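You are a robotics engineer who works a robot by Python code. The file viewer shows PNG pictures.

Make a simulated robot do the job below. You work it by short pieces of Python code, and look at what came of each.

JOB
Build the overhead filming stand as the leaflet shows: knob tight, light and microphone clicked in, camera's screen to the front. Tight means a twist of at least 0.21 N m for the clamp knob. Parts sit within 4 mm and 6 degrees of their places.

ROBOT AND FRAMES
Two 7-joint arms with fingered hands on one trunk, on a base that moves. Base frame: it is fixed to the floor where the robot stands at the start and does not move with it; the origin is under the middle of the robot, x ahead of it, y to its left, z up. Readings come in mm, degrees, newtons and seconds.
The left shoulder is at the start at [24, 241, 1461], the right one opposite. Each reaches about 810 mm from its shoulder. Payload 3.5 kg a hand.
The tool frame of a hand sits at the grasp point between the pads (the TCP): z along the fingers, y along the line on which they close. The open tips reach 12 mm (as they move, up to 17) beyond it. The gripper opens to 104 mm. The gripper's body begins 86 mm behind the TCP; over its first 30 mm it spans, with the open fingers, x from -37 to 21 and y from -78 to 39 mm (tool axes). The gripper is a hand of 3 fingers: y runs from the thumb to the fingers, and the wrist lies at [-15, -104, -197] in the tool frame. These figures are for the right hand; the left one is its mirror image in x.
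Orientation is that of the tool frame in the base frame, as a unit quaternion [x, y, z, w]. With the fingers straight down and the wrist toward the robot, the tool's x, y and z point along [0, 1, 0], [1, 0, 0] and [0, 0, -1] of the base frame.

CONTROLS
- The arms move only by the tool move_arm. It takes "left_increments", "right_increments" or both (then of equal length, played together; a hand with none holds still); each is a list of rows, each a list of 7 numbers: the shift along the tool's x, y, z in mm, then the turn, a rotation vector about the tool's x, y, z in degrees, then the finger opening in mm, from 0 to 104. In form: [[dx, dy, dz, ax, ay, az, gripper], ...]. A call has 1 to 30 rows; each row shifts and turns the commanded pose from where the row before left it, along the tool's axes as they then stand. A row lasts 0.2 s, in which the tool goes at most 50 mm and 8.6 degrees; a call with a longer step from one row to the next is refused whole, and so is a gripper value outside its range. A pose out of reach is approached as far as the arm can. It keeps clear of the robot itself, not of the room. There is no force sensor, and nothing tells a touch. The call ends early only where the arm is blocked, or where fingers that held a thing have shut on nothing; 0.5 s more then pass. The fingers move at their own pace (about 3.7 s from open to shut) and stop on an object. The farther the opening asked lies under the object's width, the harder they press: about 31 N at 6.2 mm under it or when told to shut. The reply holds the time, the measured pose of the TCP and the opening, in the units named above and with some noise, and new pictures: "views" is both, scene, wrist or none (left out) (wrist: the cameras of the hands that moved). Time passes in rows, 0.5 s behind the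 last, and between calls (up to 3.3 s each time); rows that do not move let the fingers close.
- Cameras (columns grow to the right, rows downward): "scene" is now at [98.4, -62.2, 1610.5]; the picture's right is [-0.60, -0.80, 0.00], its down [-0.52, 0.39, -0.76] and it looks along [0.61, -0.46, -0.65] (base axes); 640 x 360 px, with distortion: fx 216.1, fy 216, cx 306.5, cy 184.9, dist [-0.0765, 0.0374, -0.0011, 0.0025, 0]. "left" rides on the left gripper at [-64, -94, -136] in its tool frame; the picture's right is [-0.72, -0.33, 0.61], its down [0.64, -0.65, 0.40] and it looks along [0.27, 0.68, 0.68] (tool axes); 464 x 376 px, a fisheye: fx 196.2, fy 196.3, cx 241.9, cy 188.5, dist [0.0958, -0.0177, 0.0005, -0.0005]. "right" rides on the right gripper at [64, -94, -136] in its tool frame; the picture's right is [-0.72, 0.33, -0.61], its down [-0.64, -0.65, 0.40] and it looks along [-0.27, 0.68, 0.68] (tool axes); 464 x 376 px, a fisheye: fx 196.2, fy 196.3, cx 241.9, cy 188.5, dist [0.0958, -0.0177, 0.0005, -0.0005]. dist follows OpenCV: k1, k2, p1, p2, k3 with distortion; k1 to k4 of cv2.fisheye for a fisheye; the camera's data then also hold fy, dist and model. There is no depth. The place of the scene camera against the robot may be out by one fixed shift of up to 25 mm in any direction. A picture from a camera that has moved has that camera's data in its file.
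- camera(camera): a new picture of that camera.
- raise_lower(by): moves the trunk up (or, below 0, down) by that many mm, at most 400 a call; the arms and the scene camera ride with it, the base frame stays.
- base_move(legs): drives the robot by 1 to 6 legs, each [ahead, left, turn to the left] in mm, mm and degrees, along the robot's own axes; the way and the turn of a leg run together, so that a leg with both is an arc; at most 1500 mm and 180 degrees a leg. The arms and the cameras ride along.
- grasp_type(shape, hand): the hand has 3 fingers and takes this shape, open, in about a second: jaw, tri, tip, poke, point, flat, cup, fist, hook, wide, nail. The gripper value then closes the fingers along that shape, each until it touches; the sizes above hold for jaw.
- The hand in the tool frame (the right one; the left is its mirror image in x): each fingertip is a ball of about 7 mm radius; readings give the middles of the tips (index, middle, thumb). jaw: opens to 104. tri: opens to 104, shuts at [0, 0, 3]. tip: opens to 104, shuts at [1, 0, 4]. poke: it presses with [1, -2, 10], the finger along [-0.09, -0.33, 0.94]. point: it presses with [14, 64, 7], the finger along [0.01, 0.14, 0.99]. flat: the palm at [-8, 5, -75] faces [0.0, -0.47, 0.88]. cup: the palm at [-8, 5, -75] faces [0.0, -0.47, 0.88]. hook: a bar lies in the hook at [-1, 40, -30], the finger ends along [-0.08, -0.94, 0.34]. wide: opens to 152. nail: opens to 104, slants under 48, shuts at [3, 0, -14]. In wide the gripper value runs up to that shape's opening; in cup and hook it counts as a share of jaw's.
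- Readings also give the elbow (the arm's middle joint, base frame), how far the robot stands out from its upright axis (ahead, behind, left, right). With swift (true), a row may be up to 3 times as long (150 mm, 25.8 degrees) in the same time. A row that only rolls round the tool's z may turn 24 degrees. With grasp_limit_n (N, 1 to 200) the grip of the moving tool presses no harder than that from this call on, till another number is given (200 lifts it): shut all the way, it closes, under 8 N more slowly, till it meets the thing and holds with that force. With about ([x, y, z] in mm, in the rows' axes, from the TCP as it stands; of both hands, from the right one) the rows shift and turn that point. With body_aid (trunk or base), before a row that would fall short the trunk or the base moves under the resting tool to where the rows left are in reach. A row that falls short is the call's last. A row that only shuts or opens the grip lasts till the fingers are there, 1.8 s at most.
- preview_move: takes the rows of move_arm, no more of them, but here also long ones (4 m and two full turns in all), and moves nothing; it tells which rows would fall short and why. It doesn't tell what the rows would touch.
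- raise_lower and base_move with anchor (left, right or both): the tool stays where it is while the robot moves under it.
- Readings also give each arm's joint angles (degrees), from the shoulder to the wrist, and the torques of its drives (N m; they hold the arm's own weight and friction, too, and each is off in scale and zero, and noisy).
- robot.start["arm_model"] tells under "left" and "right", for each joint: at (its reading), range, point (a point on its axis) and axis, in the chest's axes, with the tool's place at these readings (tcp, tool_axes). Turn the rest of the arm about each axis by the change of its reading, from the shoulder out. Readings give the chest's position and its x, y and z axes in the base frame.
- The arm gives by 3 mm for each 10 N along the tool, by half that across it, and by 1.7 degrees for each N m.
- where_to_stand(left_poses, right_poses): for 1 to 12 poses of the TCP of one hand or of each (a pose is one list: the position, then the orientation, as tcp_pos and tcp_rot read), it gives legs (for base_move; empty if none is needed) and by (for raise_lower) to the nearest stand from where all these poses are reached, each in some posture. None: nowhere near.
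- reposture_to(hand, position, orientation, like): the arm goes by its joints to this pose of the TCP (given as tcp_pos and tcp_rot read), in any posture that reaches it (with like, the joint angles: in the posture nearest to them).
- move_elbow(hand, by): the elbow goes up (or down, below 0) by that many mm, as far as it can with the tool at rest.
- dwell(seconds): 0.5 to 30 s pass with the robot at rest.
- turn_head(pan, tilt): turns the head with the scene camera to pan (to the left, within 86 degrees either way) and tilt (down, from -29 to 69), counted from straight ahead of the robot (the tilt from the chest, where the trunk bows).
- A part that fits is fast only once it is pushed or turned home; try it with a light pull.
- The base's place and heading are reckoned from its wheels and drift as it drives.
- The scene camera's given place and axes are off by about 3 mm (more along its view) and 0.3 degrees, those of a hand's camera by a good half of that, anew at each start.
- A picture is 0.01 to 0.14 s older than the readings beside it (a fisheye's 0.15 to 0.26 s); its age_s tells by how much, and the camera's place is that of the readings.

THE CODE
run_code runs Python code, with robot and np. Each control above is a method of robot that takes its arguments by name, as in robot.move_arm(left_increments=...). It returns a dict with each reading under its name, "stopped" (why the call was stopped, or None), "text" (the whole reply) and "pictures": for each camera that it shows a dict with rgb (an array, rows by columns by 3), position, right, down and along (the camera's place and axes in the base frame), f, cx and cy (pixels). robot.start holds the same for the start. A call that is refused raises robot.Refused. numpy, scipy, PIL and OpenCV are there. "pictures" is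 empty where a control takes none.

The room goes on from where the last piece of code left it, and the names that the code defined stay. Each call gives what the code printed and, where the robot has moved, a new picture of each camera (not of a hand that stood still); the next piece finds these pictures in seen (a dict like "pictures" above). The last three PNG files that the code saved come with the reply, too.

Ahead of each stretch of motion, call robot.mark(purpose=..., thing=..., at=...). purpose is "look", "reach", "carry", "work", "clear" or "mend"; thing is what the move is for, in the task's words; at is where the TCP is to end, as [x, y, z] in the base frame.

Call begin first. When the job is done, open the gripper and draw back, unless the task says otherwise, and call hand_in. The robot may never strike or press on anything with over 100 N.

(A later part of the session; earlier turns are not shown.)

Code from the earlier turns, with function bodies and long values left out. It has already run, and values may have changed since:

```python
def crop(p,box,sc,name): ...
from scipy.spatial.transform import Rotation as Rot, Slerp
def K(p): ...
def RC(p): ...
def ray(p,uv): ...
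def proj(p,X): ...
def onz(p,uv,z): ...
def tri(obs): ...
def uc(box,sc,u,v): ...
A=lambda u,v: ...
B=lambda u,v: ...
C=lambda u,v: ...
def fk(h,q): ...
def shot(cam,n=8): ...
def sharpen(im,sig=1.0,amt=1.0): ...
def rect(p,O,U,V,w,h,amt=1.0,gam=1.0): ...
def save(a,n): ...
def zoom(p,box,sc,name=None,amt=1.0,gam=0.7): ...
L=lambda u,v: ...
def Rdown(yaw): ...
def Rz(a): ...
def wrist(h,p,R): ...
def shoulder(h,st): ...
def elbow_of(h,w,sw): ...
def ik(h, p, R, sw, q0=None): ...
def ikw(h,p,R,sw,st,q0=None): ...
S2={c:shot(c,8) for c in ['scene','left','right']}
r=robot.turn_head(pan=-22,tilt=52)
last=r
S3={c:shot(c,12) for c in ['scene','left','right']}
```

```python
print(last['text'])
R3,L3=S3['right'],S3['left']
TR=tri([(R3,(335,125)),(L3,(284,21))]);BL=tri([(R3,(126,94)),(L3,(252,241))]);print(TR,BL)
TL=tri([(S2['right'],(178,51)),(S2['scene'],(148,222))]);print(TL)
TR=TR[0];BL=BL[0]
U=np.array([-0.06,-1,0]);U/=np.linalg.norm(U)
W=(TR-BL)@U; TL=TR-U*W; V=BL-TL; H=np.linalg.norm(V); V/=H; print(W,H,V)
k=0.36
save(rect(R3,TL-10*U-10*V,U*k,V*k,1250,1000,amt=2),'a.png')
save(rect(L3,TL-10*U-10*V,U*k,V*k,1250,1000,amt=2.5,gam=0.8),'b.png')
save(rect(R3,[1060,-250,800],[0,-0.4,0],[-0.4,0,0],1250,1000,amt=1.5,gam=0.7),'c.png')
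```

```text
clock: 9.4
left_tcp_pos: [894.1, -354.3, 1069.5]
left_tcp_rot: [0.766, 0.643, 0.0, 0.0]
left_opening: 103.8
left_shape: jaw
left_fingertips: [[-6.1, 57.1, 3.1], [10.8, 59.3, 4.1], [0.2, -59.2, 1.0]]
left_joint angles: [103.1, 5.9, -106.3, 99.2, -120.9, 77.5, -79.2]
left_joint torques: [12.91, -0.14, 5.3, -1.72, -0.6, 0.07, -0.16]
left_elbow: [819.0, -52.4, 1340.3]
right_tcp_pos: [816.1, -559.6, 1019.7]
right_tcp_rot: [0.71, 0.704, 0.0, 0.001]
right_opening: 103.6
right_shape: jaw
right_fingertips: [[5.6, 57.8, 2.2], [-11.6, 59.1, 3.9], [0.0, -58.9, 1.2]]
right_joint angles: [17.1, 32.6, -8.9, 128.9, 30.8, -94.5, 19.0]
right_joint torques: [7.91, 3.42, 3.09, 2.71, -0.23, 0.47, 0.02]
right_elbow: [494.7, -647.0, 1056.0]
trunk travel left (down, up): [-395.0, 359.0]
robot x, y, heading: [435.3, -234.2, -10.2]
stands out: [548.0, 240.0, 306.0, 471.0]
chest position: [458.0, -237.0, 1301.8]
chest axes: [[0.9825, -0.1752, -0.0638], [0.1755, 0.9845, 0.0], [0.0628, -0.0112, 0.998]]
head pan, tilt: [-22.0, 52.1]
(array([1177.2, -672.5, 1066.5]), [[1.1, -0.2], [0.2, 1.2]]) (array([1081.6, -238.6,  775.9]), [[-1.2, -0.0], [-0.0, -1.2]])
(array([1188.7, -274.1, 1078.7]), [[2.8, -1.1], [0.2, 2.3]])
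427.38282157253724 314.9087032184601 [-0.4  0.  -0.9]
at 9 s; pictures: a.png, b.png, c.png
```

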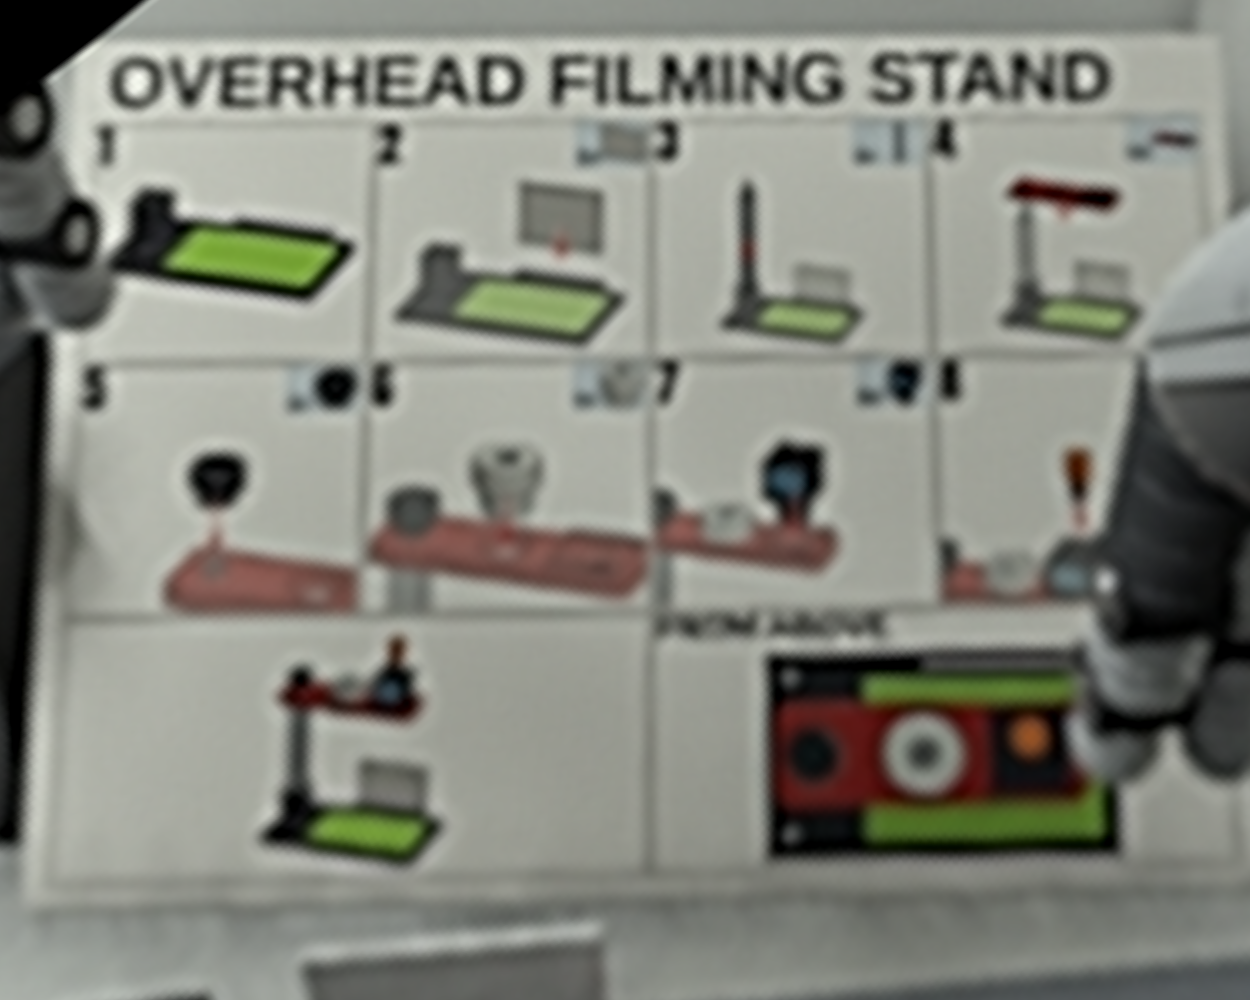

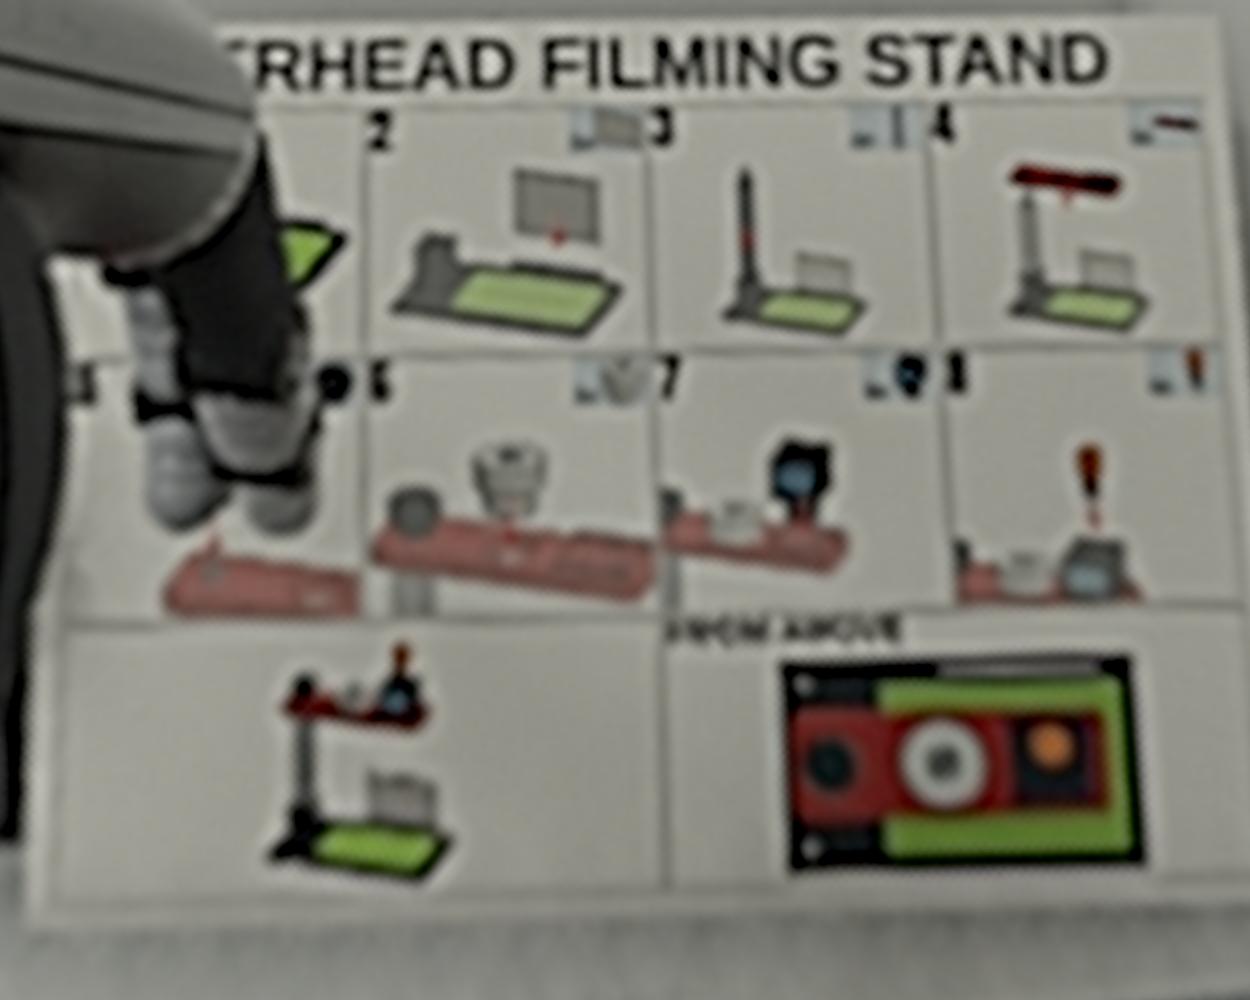

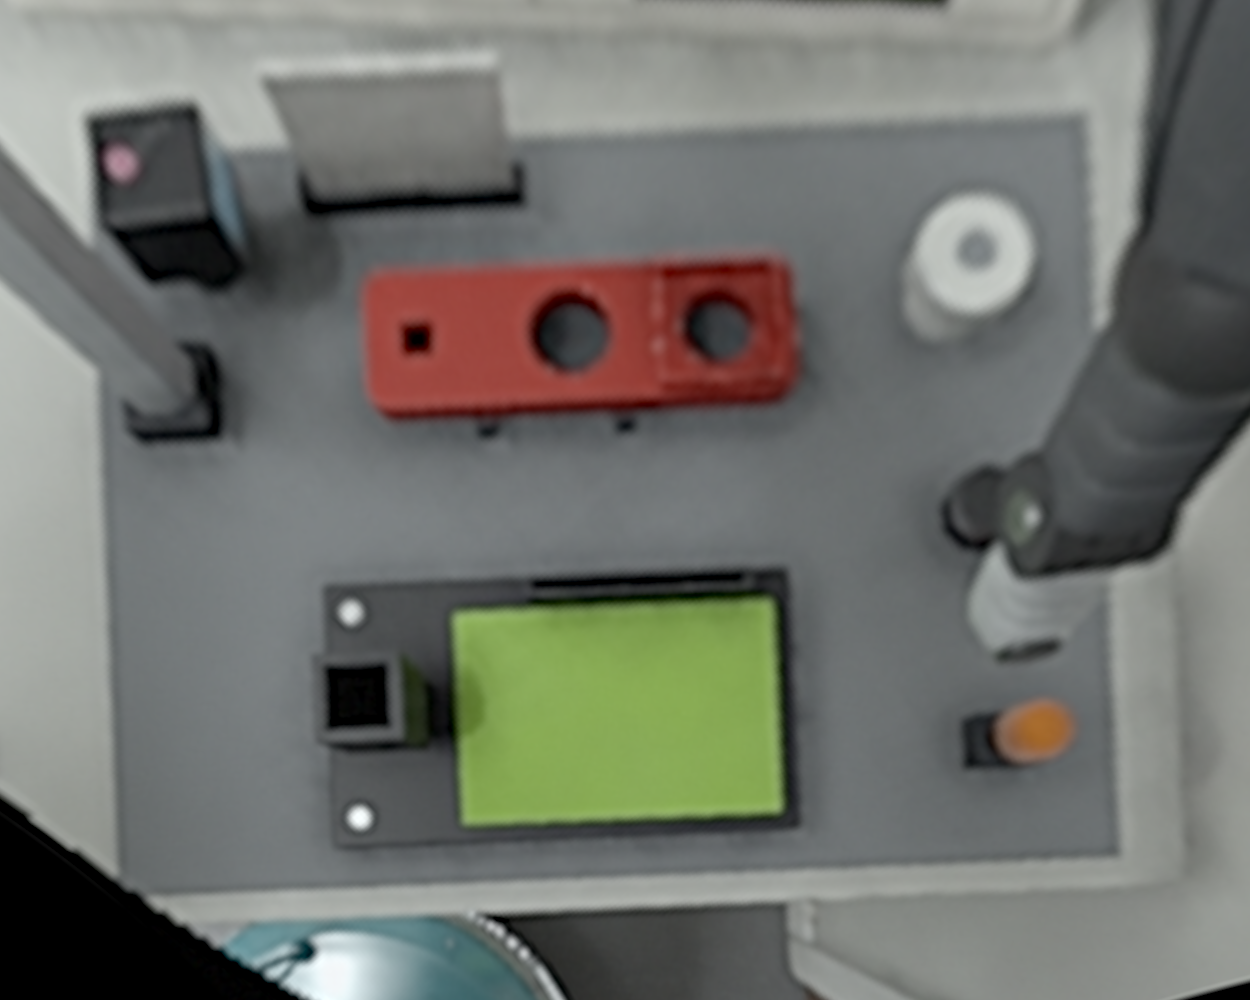

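```python
zoom(R3,(70,60,210,230),7,'a.png',amt=1.5,gam=0.6)
zoom(L3,(260,120,464,330),6,'b.png',amt=2,gam=0.55)
zoom(S3['scene'],(230,150,400,290),7,'c.png',amt=0.5,gam=0.6)
```

```text
at 9 s; pictures: a.png, b.png, c.png
```

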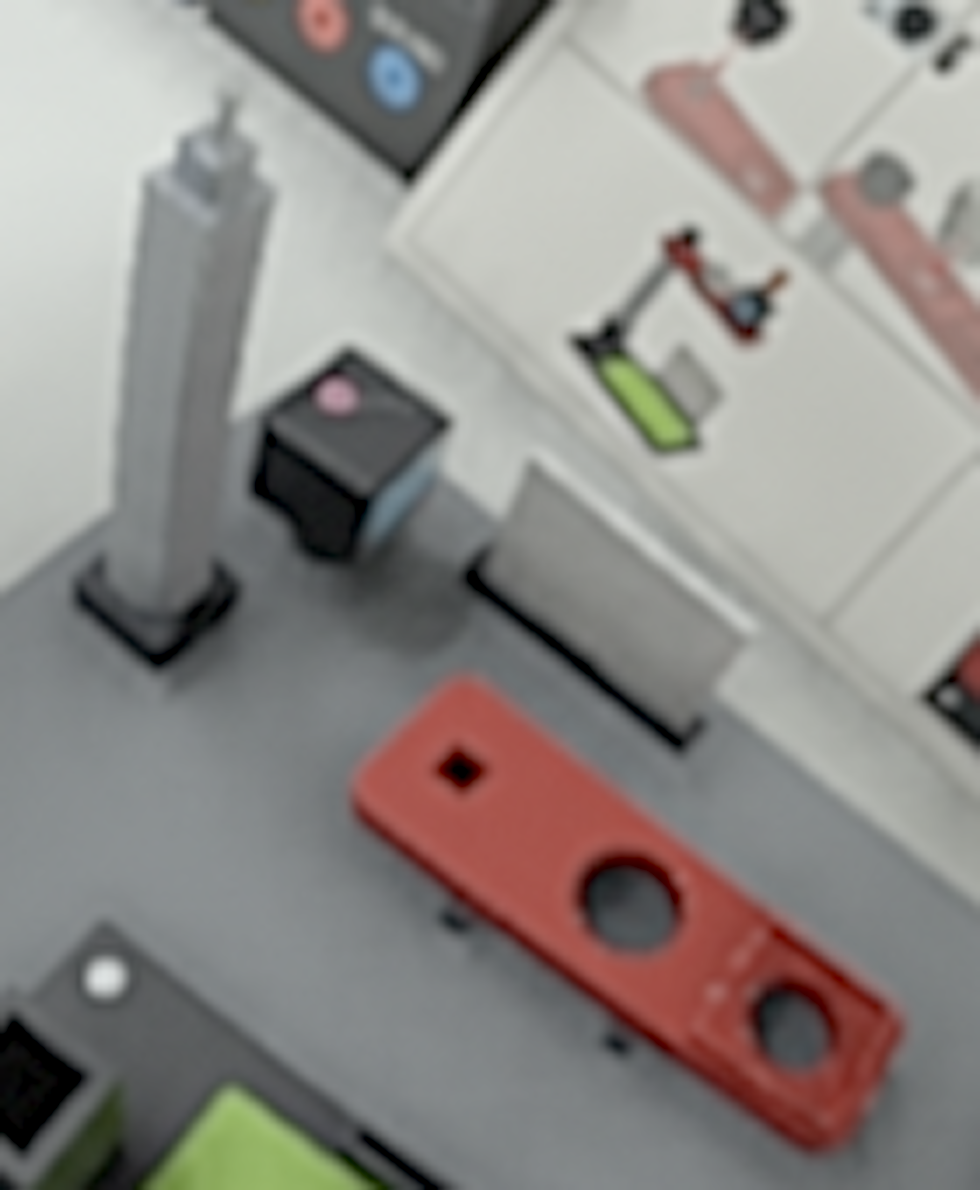

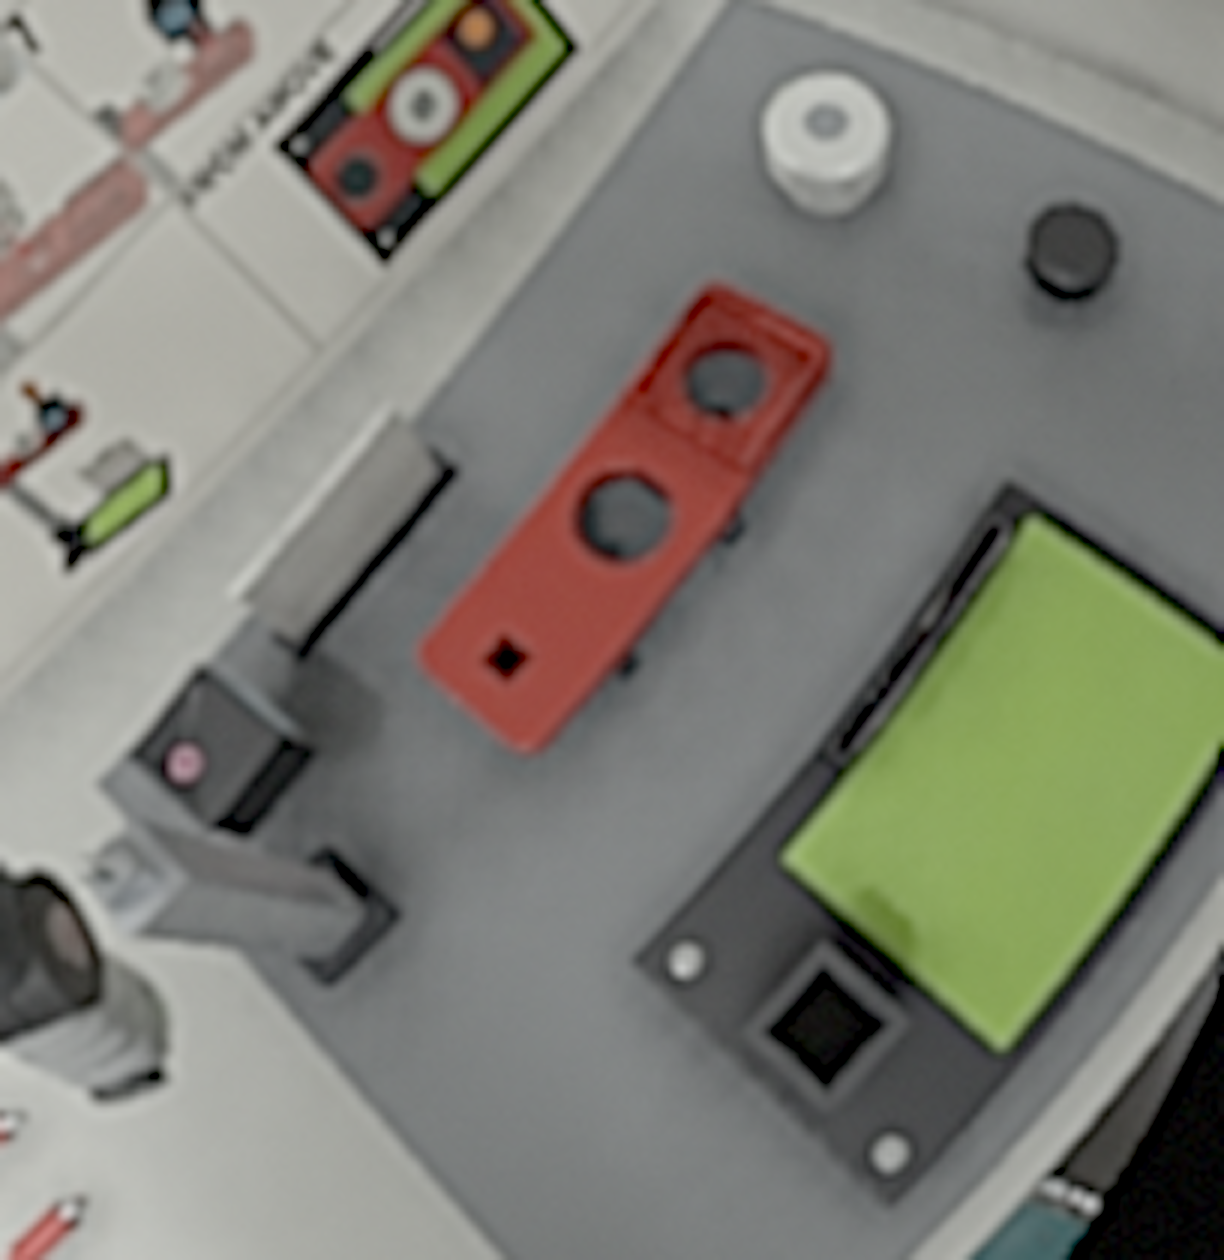

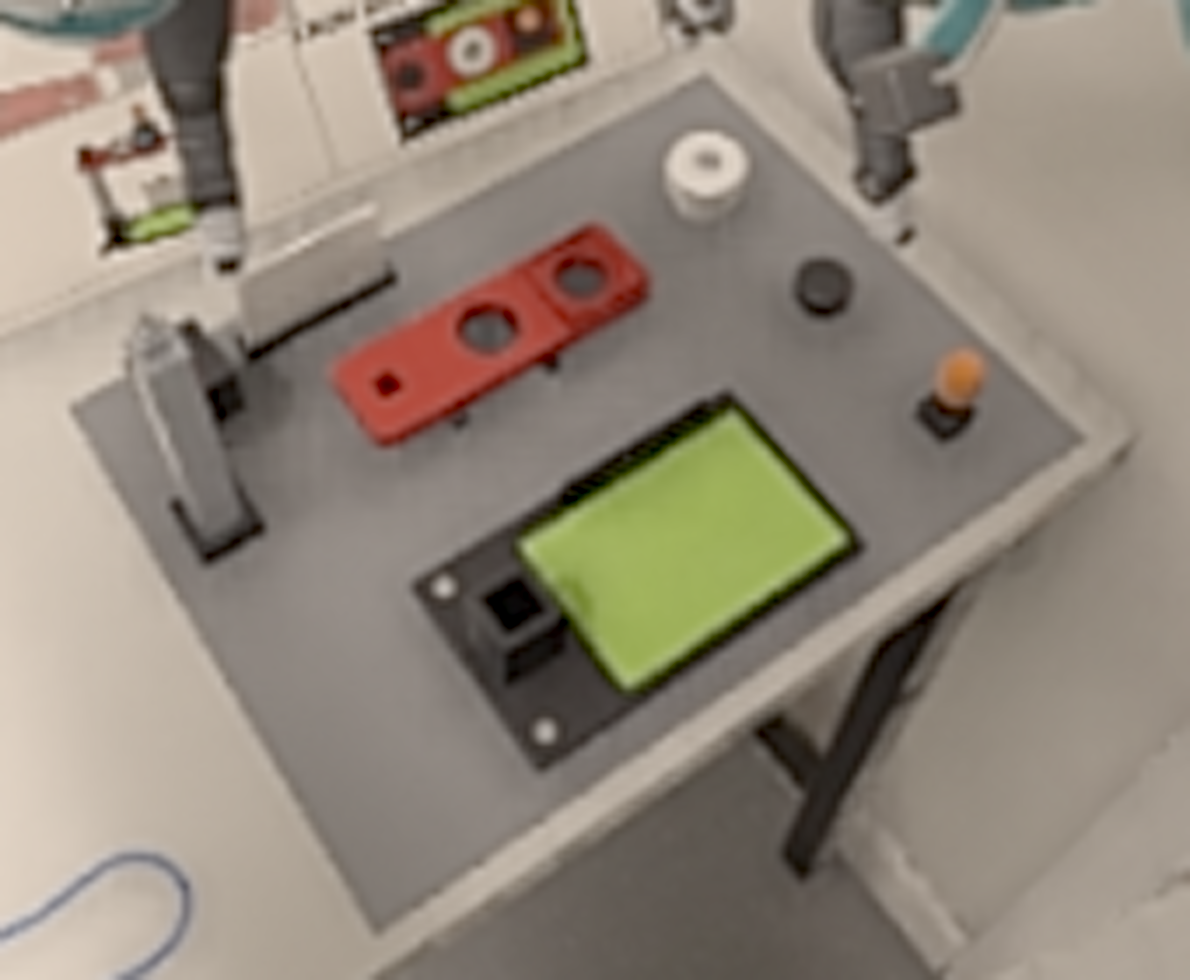

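```python
A=lambda u,v:(R3,uc((70,60),7,u,v)); B=lambda u,v:(L3,uc((260,120),6,u,v)); C=lambda u,v:(S3['scene'],uc((230,150),7,u,v))
obs=dict(screwB=[A(105,977),B(685,960),C(444,586)],pink=[A(336,396),B(184,763)],sq=[A(461,768),B(507,658),C(387,383)],
 h1=[A(630,903),B(622,517),C(487,327)],h2=[A(793,1023),B(724,379),C(582,277)],greenBL=[A(231,1086),B(781,858),C(516,544)],
 cardTL=[A(533,457),B(236,594)],cardTR=[A(757,630),B(396,413),C(376,207)],
 camT1=[A(350,349),B(132,757)],camT2=[A(448,423),B(206,670)],camT3=[A(364,497),B(282,740)],
 stud=[A(229,97),B(97,873)],baseBL=[A(103,921),B(636,960),C(413,583)],holdFR=[A(160,650),B(392,912)],cardhFR=[A(683,742),B(455,468)],sockBR=[A(84,1078),B(826,968)],sockBL=[A(17,1017),B(768,1028)],
 postFR=[A(207,218),B(188,882)],postFL=[A(146,180),B(135,927)])
for n,o in obs.items(): print(n,*tri(o[:2]), (proj(o[2][0],tri(o[:2])[0])-o[2][1]) if len(o)>2 else '')
print('light',tri([(R3,(225,225)),B(826,121)]))
print('screwF',tri([(R3,(52.5,238)),B(890,1153)]))
zoom(R3,(40,180,250,330),6,'a.png',amt=1.5,gam=0.55)
zoom(S2['right'],(140,220,220,320),10,'b.png',amt=1.5,gam=0.55)
```

```text
screwB [ 809.4 -392.8  814.4] [[-1.6, 0.2], [-0.2, -1.5]] [-2.   4.9]
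pink [ 954.9 -324.8  850.2] [[-0.9, 0.0], [-0.1, -0.9]] 
sq [ 910.4 -420.6  823.7] [[-0.9, 0.1], [-0.1, -0.9]] [-1.9  4.2]
h1 [ 912.6 -478.3  823.4] [[-0.6, 0.1], [-0.1, -0.6]] [-1.5  4. ]
h2 [ 913.6 -532.9  827.8] [[-0.3, 0.1], [-0.0, -0.3]] [-1.6  3.3]
greenBL [ 809.4 -432.5  815. ] [[-1.4, 0.3], [-0.2, -1.4]] [-1.2  4.5]
cardTL [ 981.1 -375.7  855.6] [[-0.6, 0.0], [-0.1, -0.6]] 
cardTR [ 979.4 -455.1  863.1] [[-1.4, 0.1], [-0.1, -1.4]] [-2.1  3.6]
camT1 [ 972.  -312.2  847.3] [[-1.2, 0.0], [-0.1, -1.2]] 
camT2 [ 971.9 -351.2  852.5] [[-0.9, 0.0], [-0.1, -0.9]] 
camT3 [ 937.2 -353.7  848.8] [[-1.1, 0.1], [-0.1, -1.1]] 
stud [ 896.3 -321.1  970.6] [[-2.5, -0.1], [-0.0, -2.5]] 
baseBL [ 819.4 -382.6  813.7] [[-1.4, 0.2], [-0.1, -1.4]] [-2.1  4.5]
holdFR [ 882.6 -337.9  812.7] [[-1.3, 0.1], [-0.1, -1.2]] 
cardhFR [ 972.8 -458.5  812.9] [[-0.3, 0.0], [-0.1, -0.3]] 
sockBR [ 780.  -417.   858.3] [[-1.7, 0.3], [-0.2, -1.6]] 
sockBL [ 780.3 -396.8  854.5] [[-2.1, 0.3], [-0.2, -2.0]] 
postFR [ 887.3 -330.6  951.4] [[-2.3, -0.1], [-0.1, -2.2]] 
postFL [ 889.3 -311.4  946. ] [[-1.4, -0.0], [-0.1, -1.4]] 
light (array([ 933.6, -625.1,  838.4]), [[0.7, -0.1], [0.1, 0.7]])
screwF (array([ 729.6, -396.6,  813.9]), [[-2.0, 0.5], [-0.3, -1.9]])
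at 9 s; pictures: a.png, b.png
```

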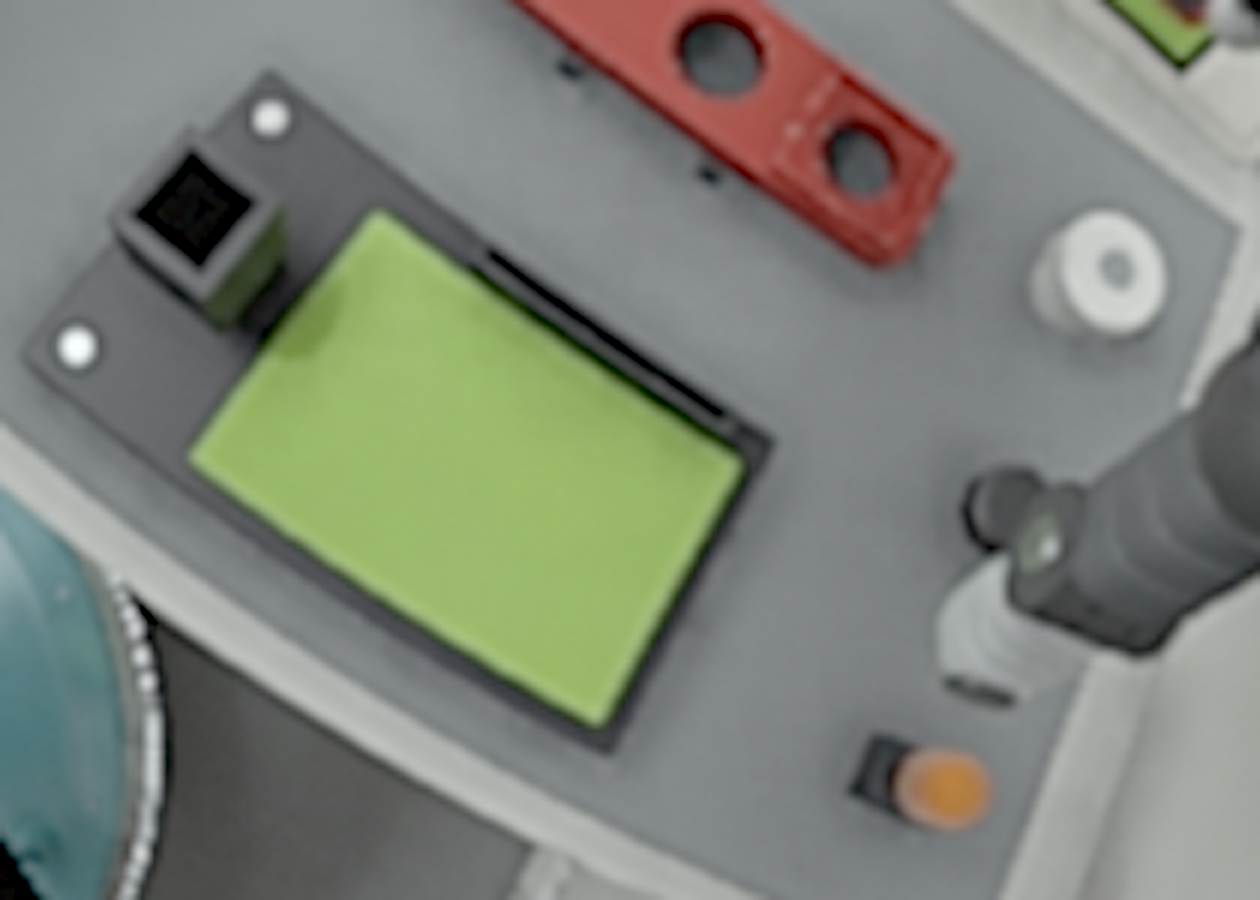

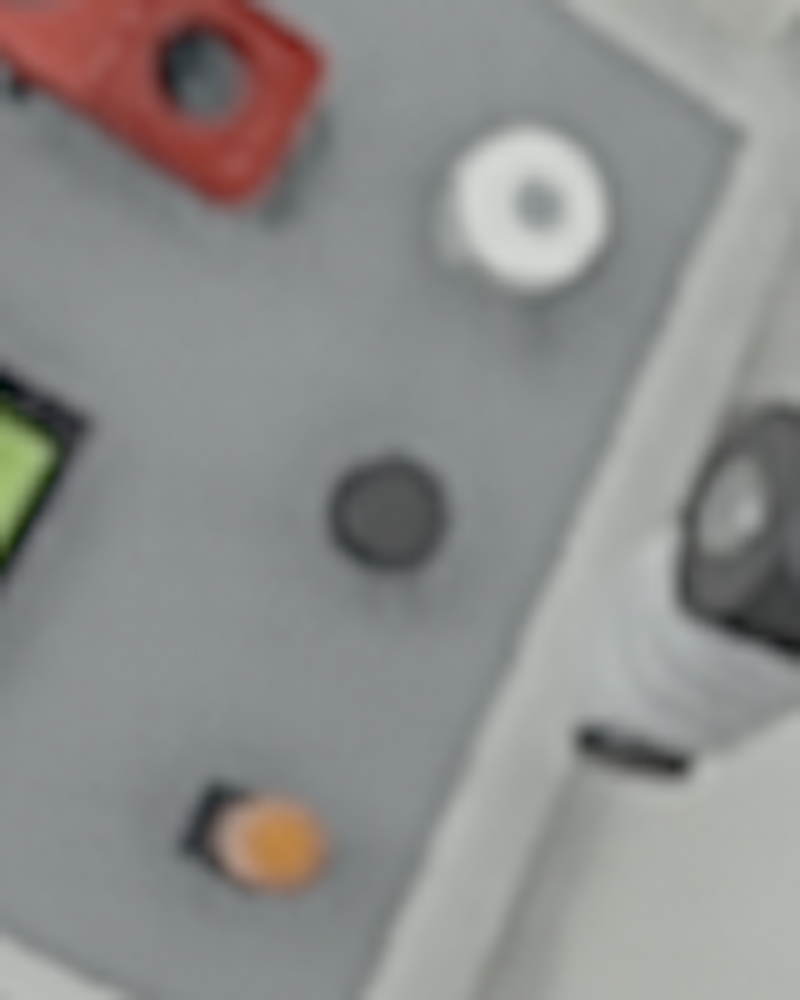

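```python
zoom(S3['scene'],(320,100,420,200),10,'a.png',amt=0.5,gam=0.7)
zoom(R3,(180,140,310,310),6,'b.png',amt=1.5,gam=0.6)
zoom(L3,(380,20,450,130),9,'c.png',amt=2,gam=0.6)
```

```text
at 9 s; pictures: a.png, b.png, c.png
```

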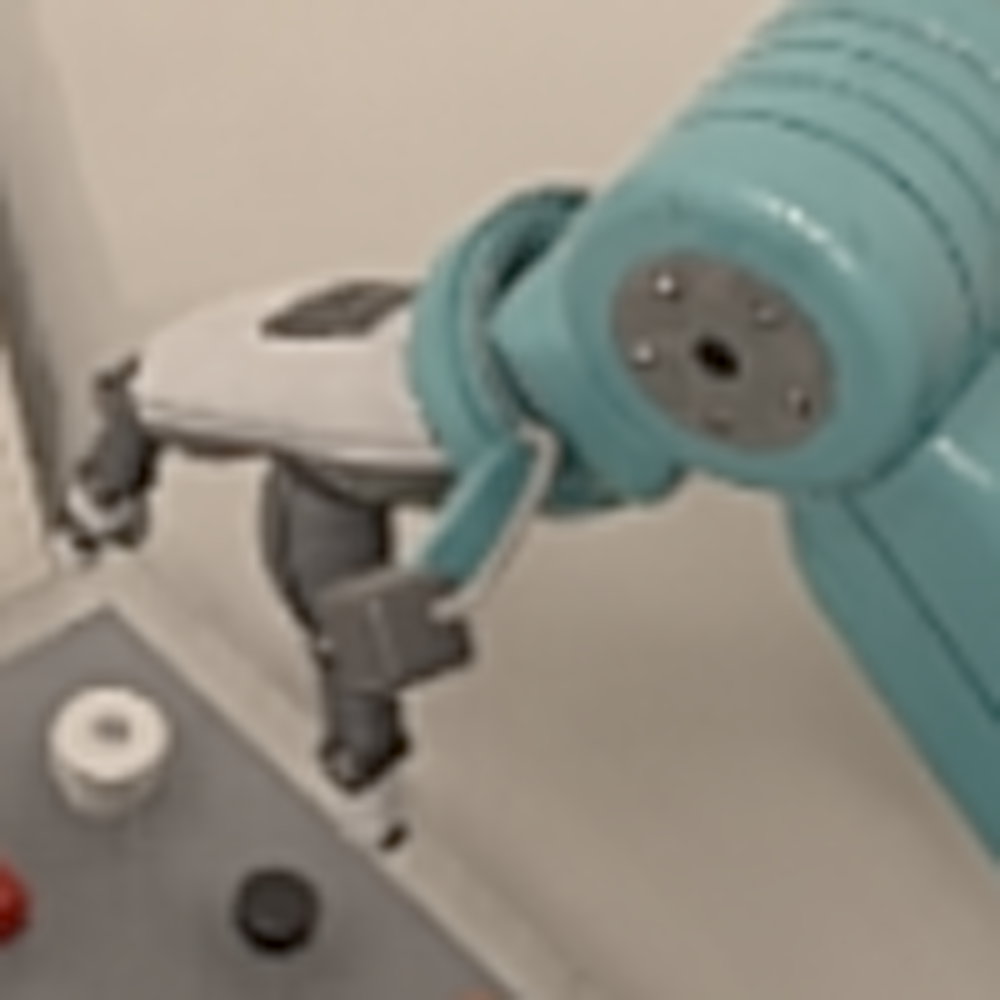

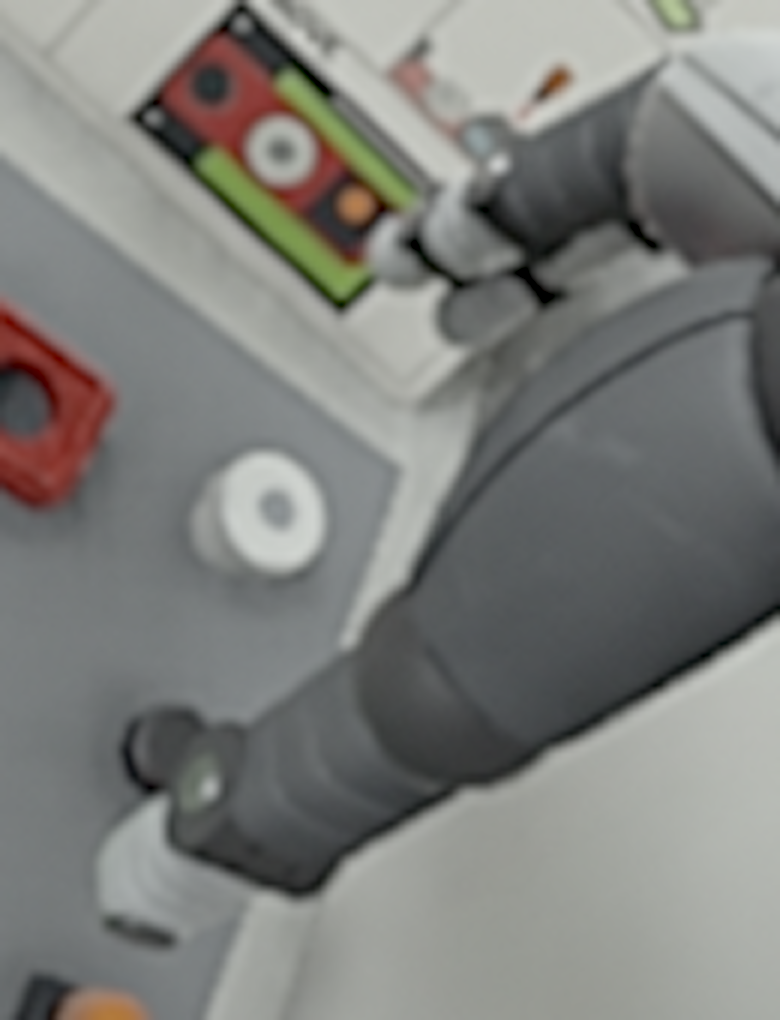

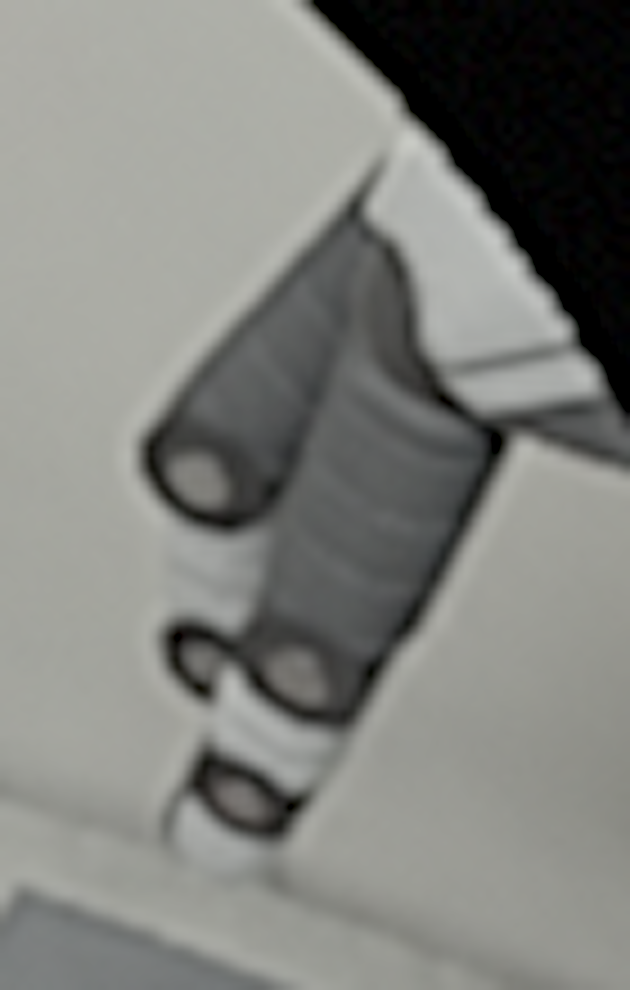

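```python
from scipy.interpolate import PchipInterpolator
cmd={'right':[np.array([816.,-559,1021]),Rdown(-0.4),104.],'left':[np.array([894.,-354,1069.7]),Rdown(-10),104.]}
def pose(r,h='right'): return np.array(r[h+'_tcp_pos'],float),Rot.from_quat(r[h+'_tcp_rot']).as_matrix()
def dense(h,wps,smooth=True):
    W=[cmd[h]]+[[np.array(w[0],float),w[1],w[2]] for w in wps]
    seg=[max(np.linalg.norm(b[0]-a[0]),np.degrees(Rot.from_matrix(a[1].T@b[1]).magnitude())*4,1e-3) for a,b in zip(W,W[1:])]
    t=np.r_[0,np.cumsum(seg)]; tt=np.linspace(0,t[-1],400)
    PP=np.array([w[0] for w in W])
    Pp=PchipInterpolator(t,PP)(tt) if smooth else np.array([np.interp(tt,t,PP[:,i]) for i in range(3)]).T
    Rr=Slerp(t,Rot.from_matrix([w[1] for w in W]))(tt)
    G=np.interp(tt,t,[w[2] for w in W])
    return Pp,Rr,G
def nrows(D,v,w):
    Pp,Rr,G=D
    c=np.maximum(np.linalg.norm(np.diff(Pp,axis=0),axis=1)/v,np.degrees((Rr[:-1].inv()*Rr[1:]).magnitude())/w)+1e-9
    return np.r_[0,np.cumsum(c)]
def mkrows(D,c,n,ease=True):
    Pp,Rr,G=D
    wt=np.ones(n)
    if ease and n>=3: wt[0]=wt[-1]=0.45
    u=np.r_[0,np.cumsum(wt)]/wt.sum()*c[-1]
    f=np.clip(np.interp(u,c,np.arange(len(c))),0,len(c)-1)
    ps=np.array([np.interp(f,np.arange(len(c)),Pp[:,i]) for i in range(3)]).T
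    rs=Slerp(np.arange(len(c)),Rr)(f); gs=np.interp(f,np.arange(len(c)),G)
    rows=[]
    for i in range(n):
        rows.append([float(x) for x in np.r_[rs[i].inv().apply(ps[i+1]-ps[i]),(rs[i].inv()*rs[i+1]).as_rotvec(degrees=True),gs[i+1]]])
    return rows
LOG=[]
def status(r,h='right'):
    p,R=pose(r,h)
    print(h[0],'t',r['clock'],'stop',r['stopped'],'pos',p,'err',p-cmd[h][0],'rot err',np.round(Rot.from_matrix(R@cmd[h][1].T).as_rotvec(degrees=True),2).tolist(),'open',r[h+'_opening'])
    print('   tips',r[h+'_fingertips'],'elbow',r[h+'_elbow'],'q',r[h+'_joint angles'],'tq',r[h+'_joint torques'],'chest',r['chest position'])
def go(right=None,left=None,v=40,w=7.5,n=None,ease=True,smooth=True,dry=False,quiet=False,**kw):
    global last
    Ds={h:dense(h,x,smooth) for h,x in (('right',right),('left',left)) if x}
    cs={h:nrows(D,v,w) for h,D in Ds.items()}
    if n is None:
        m=max(c[-1] for c in cs.values()); n=int(np.ceil(m+(1.1 if ease and m>1.5 else 0)-1e-4)); n=max(n,1)
    rows={h+'_increments':mkrows(Ds[h],cs[h],n,ease) for h in Ds}
    pv=robot.preview_move(**rows)
    if dry or 'every row is in reach' not in pv['text']:
        print('rows',n,pv['text']); return None
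    r=robot.move_arm(**rows,**kw); last=r
    for h,D in Ds.items():
        cmd[h]=[D[0][-1].copy(),D[1][-1].as_matrix(),float(D[2][-1])]
        if not quiet or r['stopped']: status(r,h)
    LOG.append((r,[np.copy(x) for x in cmd['right']]))
    return r
YAW=2.3
robot.mark(purpose="reach",thing="backdrop card (left hand moves out of the way)",at=[979,-419,895])
r=go(right=[([979,-419,895],Rdown(YAW),40)],left=[([895,-230,1040],Rdown(-30),104),([890,-140,915],Rdown(-45),104)])
```

```text
r t 11.7 stop None pos [ 979.3 -417.4  894.7] err [ 0.3  1.6 -0.3] rot err [-0.16, -0.33, 0.13] open 39.8
   tips [[6.5, 25.2, 4.0], [-11.0, 27.8, 4.0], [0.2, -26.3, 3.1]] elbow [617.0, -542.4, 1062.8] q [38.5, 9.8, -38.8, 78.5, 13.3, -66.6, 24.7] tq [11.85, -0.52, 2.97, 4.02, -0.34, 0.52, 0.06] chest [458.8, -236.2, 1300.6]
l t 11.7 stop None pos [ 889.9 -140.   913.5] err [-0.1  0.  -1.5] rot err [-0.09, 0.21, -0.08] open 103.8
   tips [[-6.1, 57.1, 3.1], [10.8, 59.3, 4.1], [0.2, -59.2, 1.0]] elbow [762.5, 172.9, 1256.0] q [86.0, 50.8, -119.5, 114.5, -148.8, 35.1, -117.9] tq [10.73, -0.57, 4.76, 0.97, -0.33, -0.19, -0.09] chest [458.8, -236.2, 1300.6]
at 12 s; pictures: scene, right, left
```

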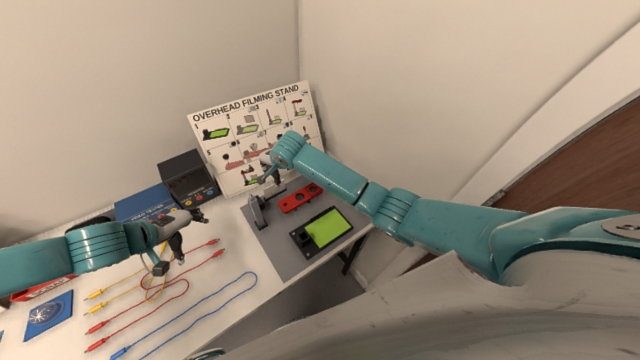

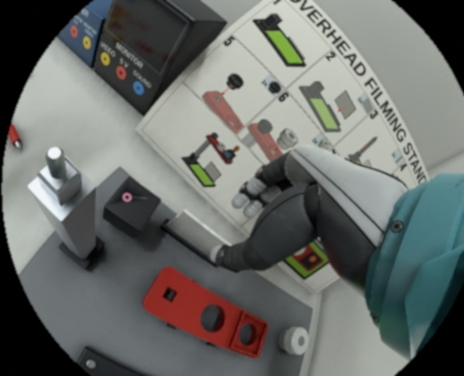

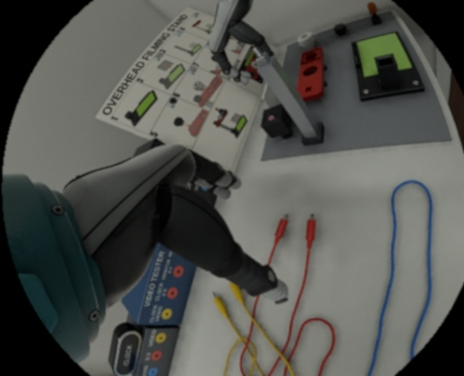

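```python
S4={c:shot(c,10) for c in ['scene','left','right']}
zoom(S4['right'],(10,130,270,376),5,'a.png',amt=1.5,gam=0.6)
zoom(S4['left'],(200,0,440,170),5,'b.png',amt=2,gam=0.55)
save(rect(S4['right'],TL-10*U-10*V,U*k,V*k,1250,1000,amt=1.5,gam=0.8),'c.png')
p,R=pose(last); print(R.T@(S4['right']['position']-p), np.round(R.T@RC(S4['right']),4).tolist())
print(seen['right']['position'],S4['right']['position'],S4['right']['sd'])
```

```text
[  63.6  -92.8 -138.1] [[-0.7194, -0.6409, -0.2677], [0.3273, -0.6527, 0.6833], [-0.6127, 0.4039, 0.6793]]
[ 883.1 -357.4 1032.1] [ 883.1 -357.4 1032.1] [0. 0. 0.]
at 12 s; pictures: a.png, b.png, c.png
```

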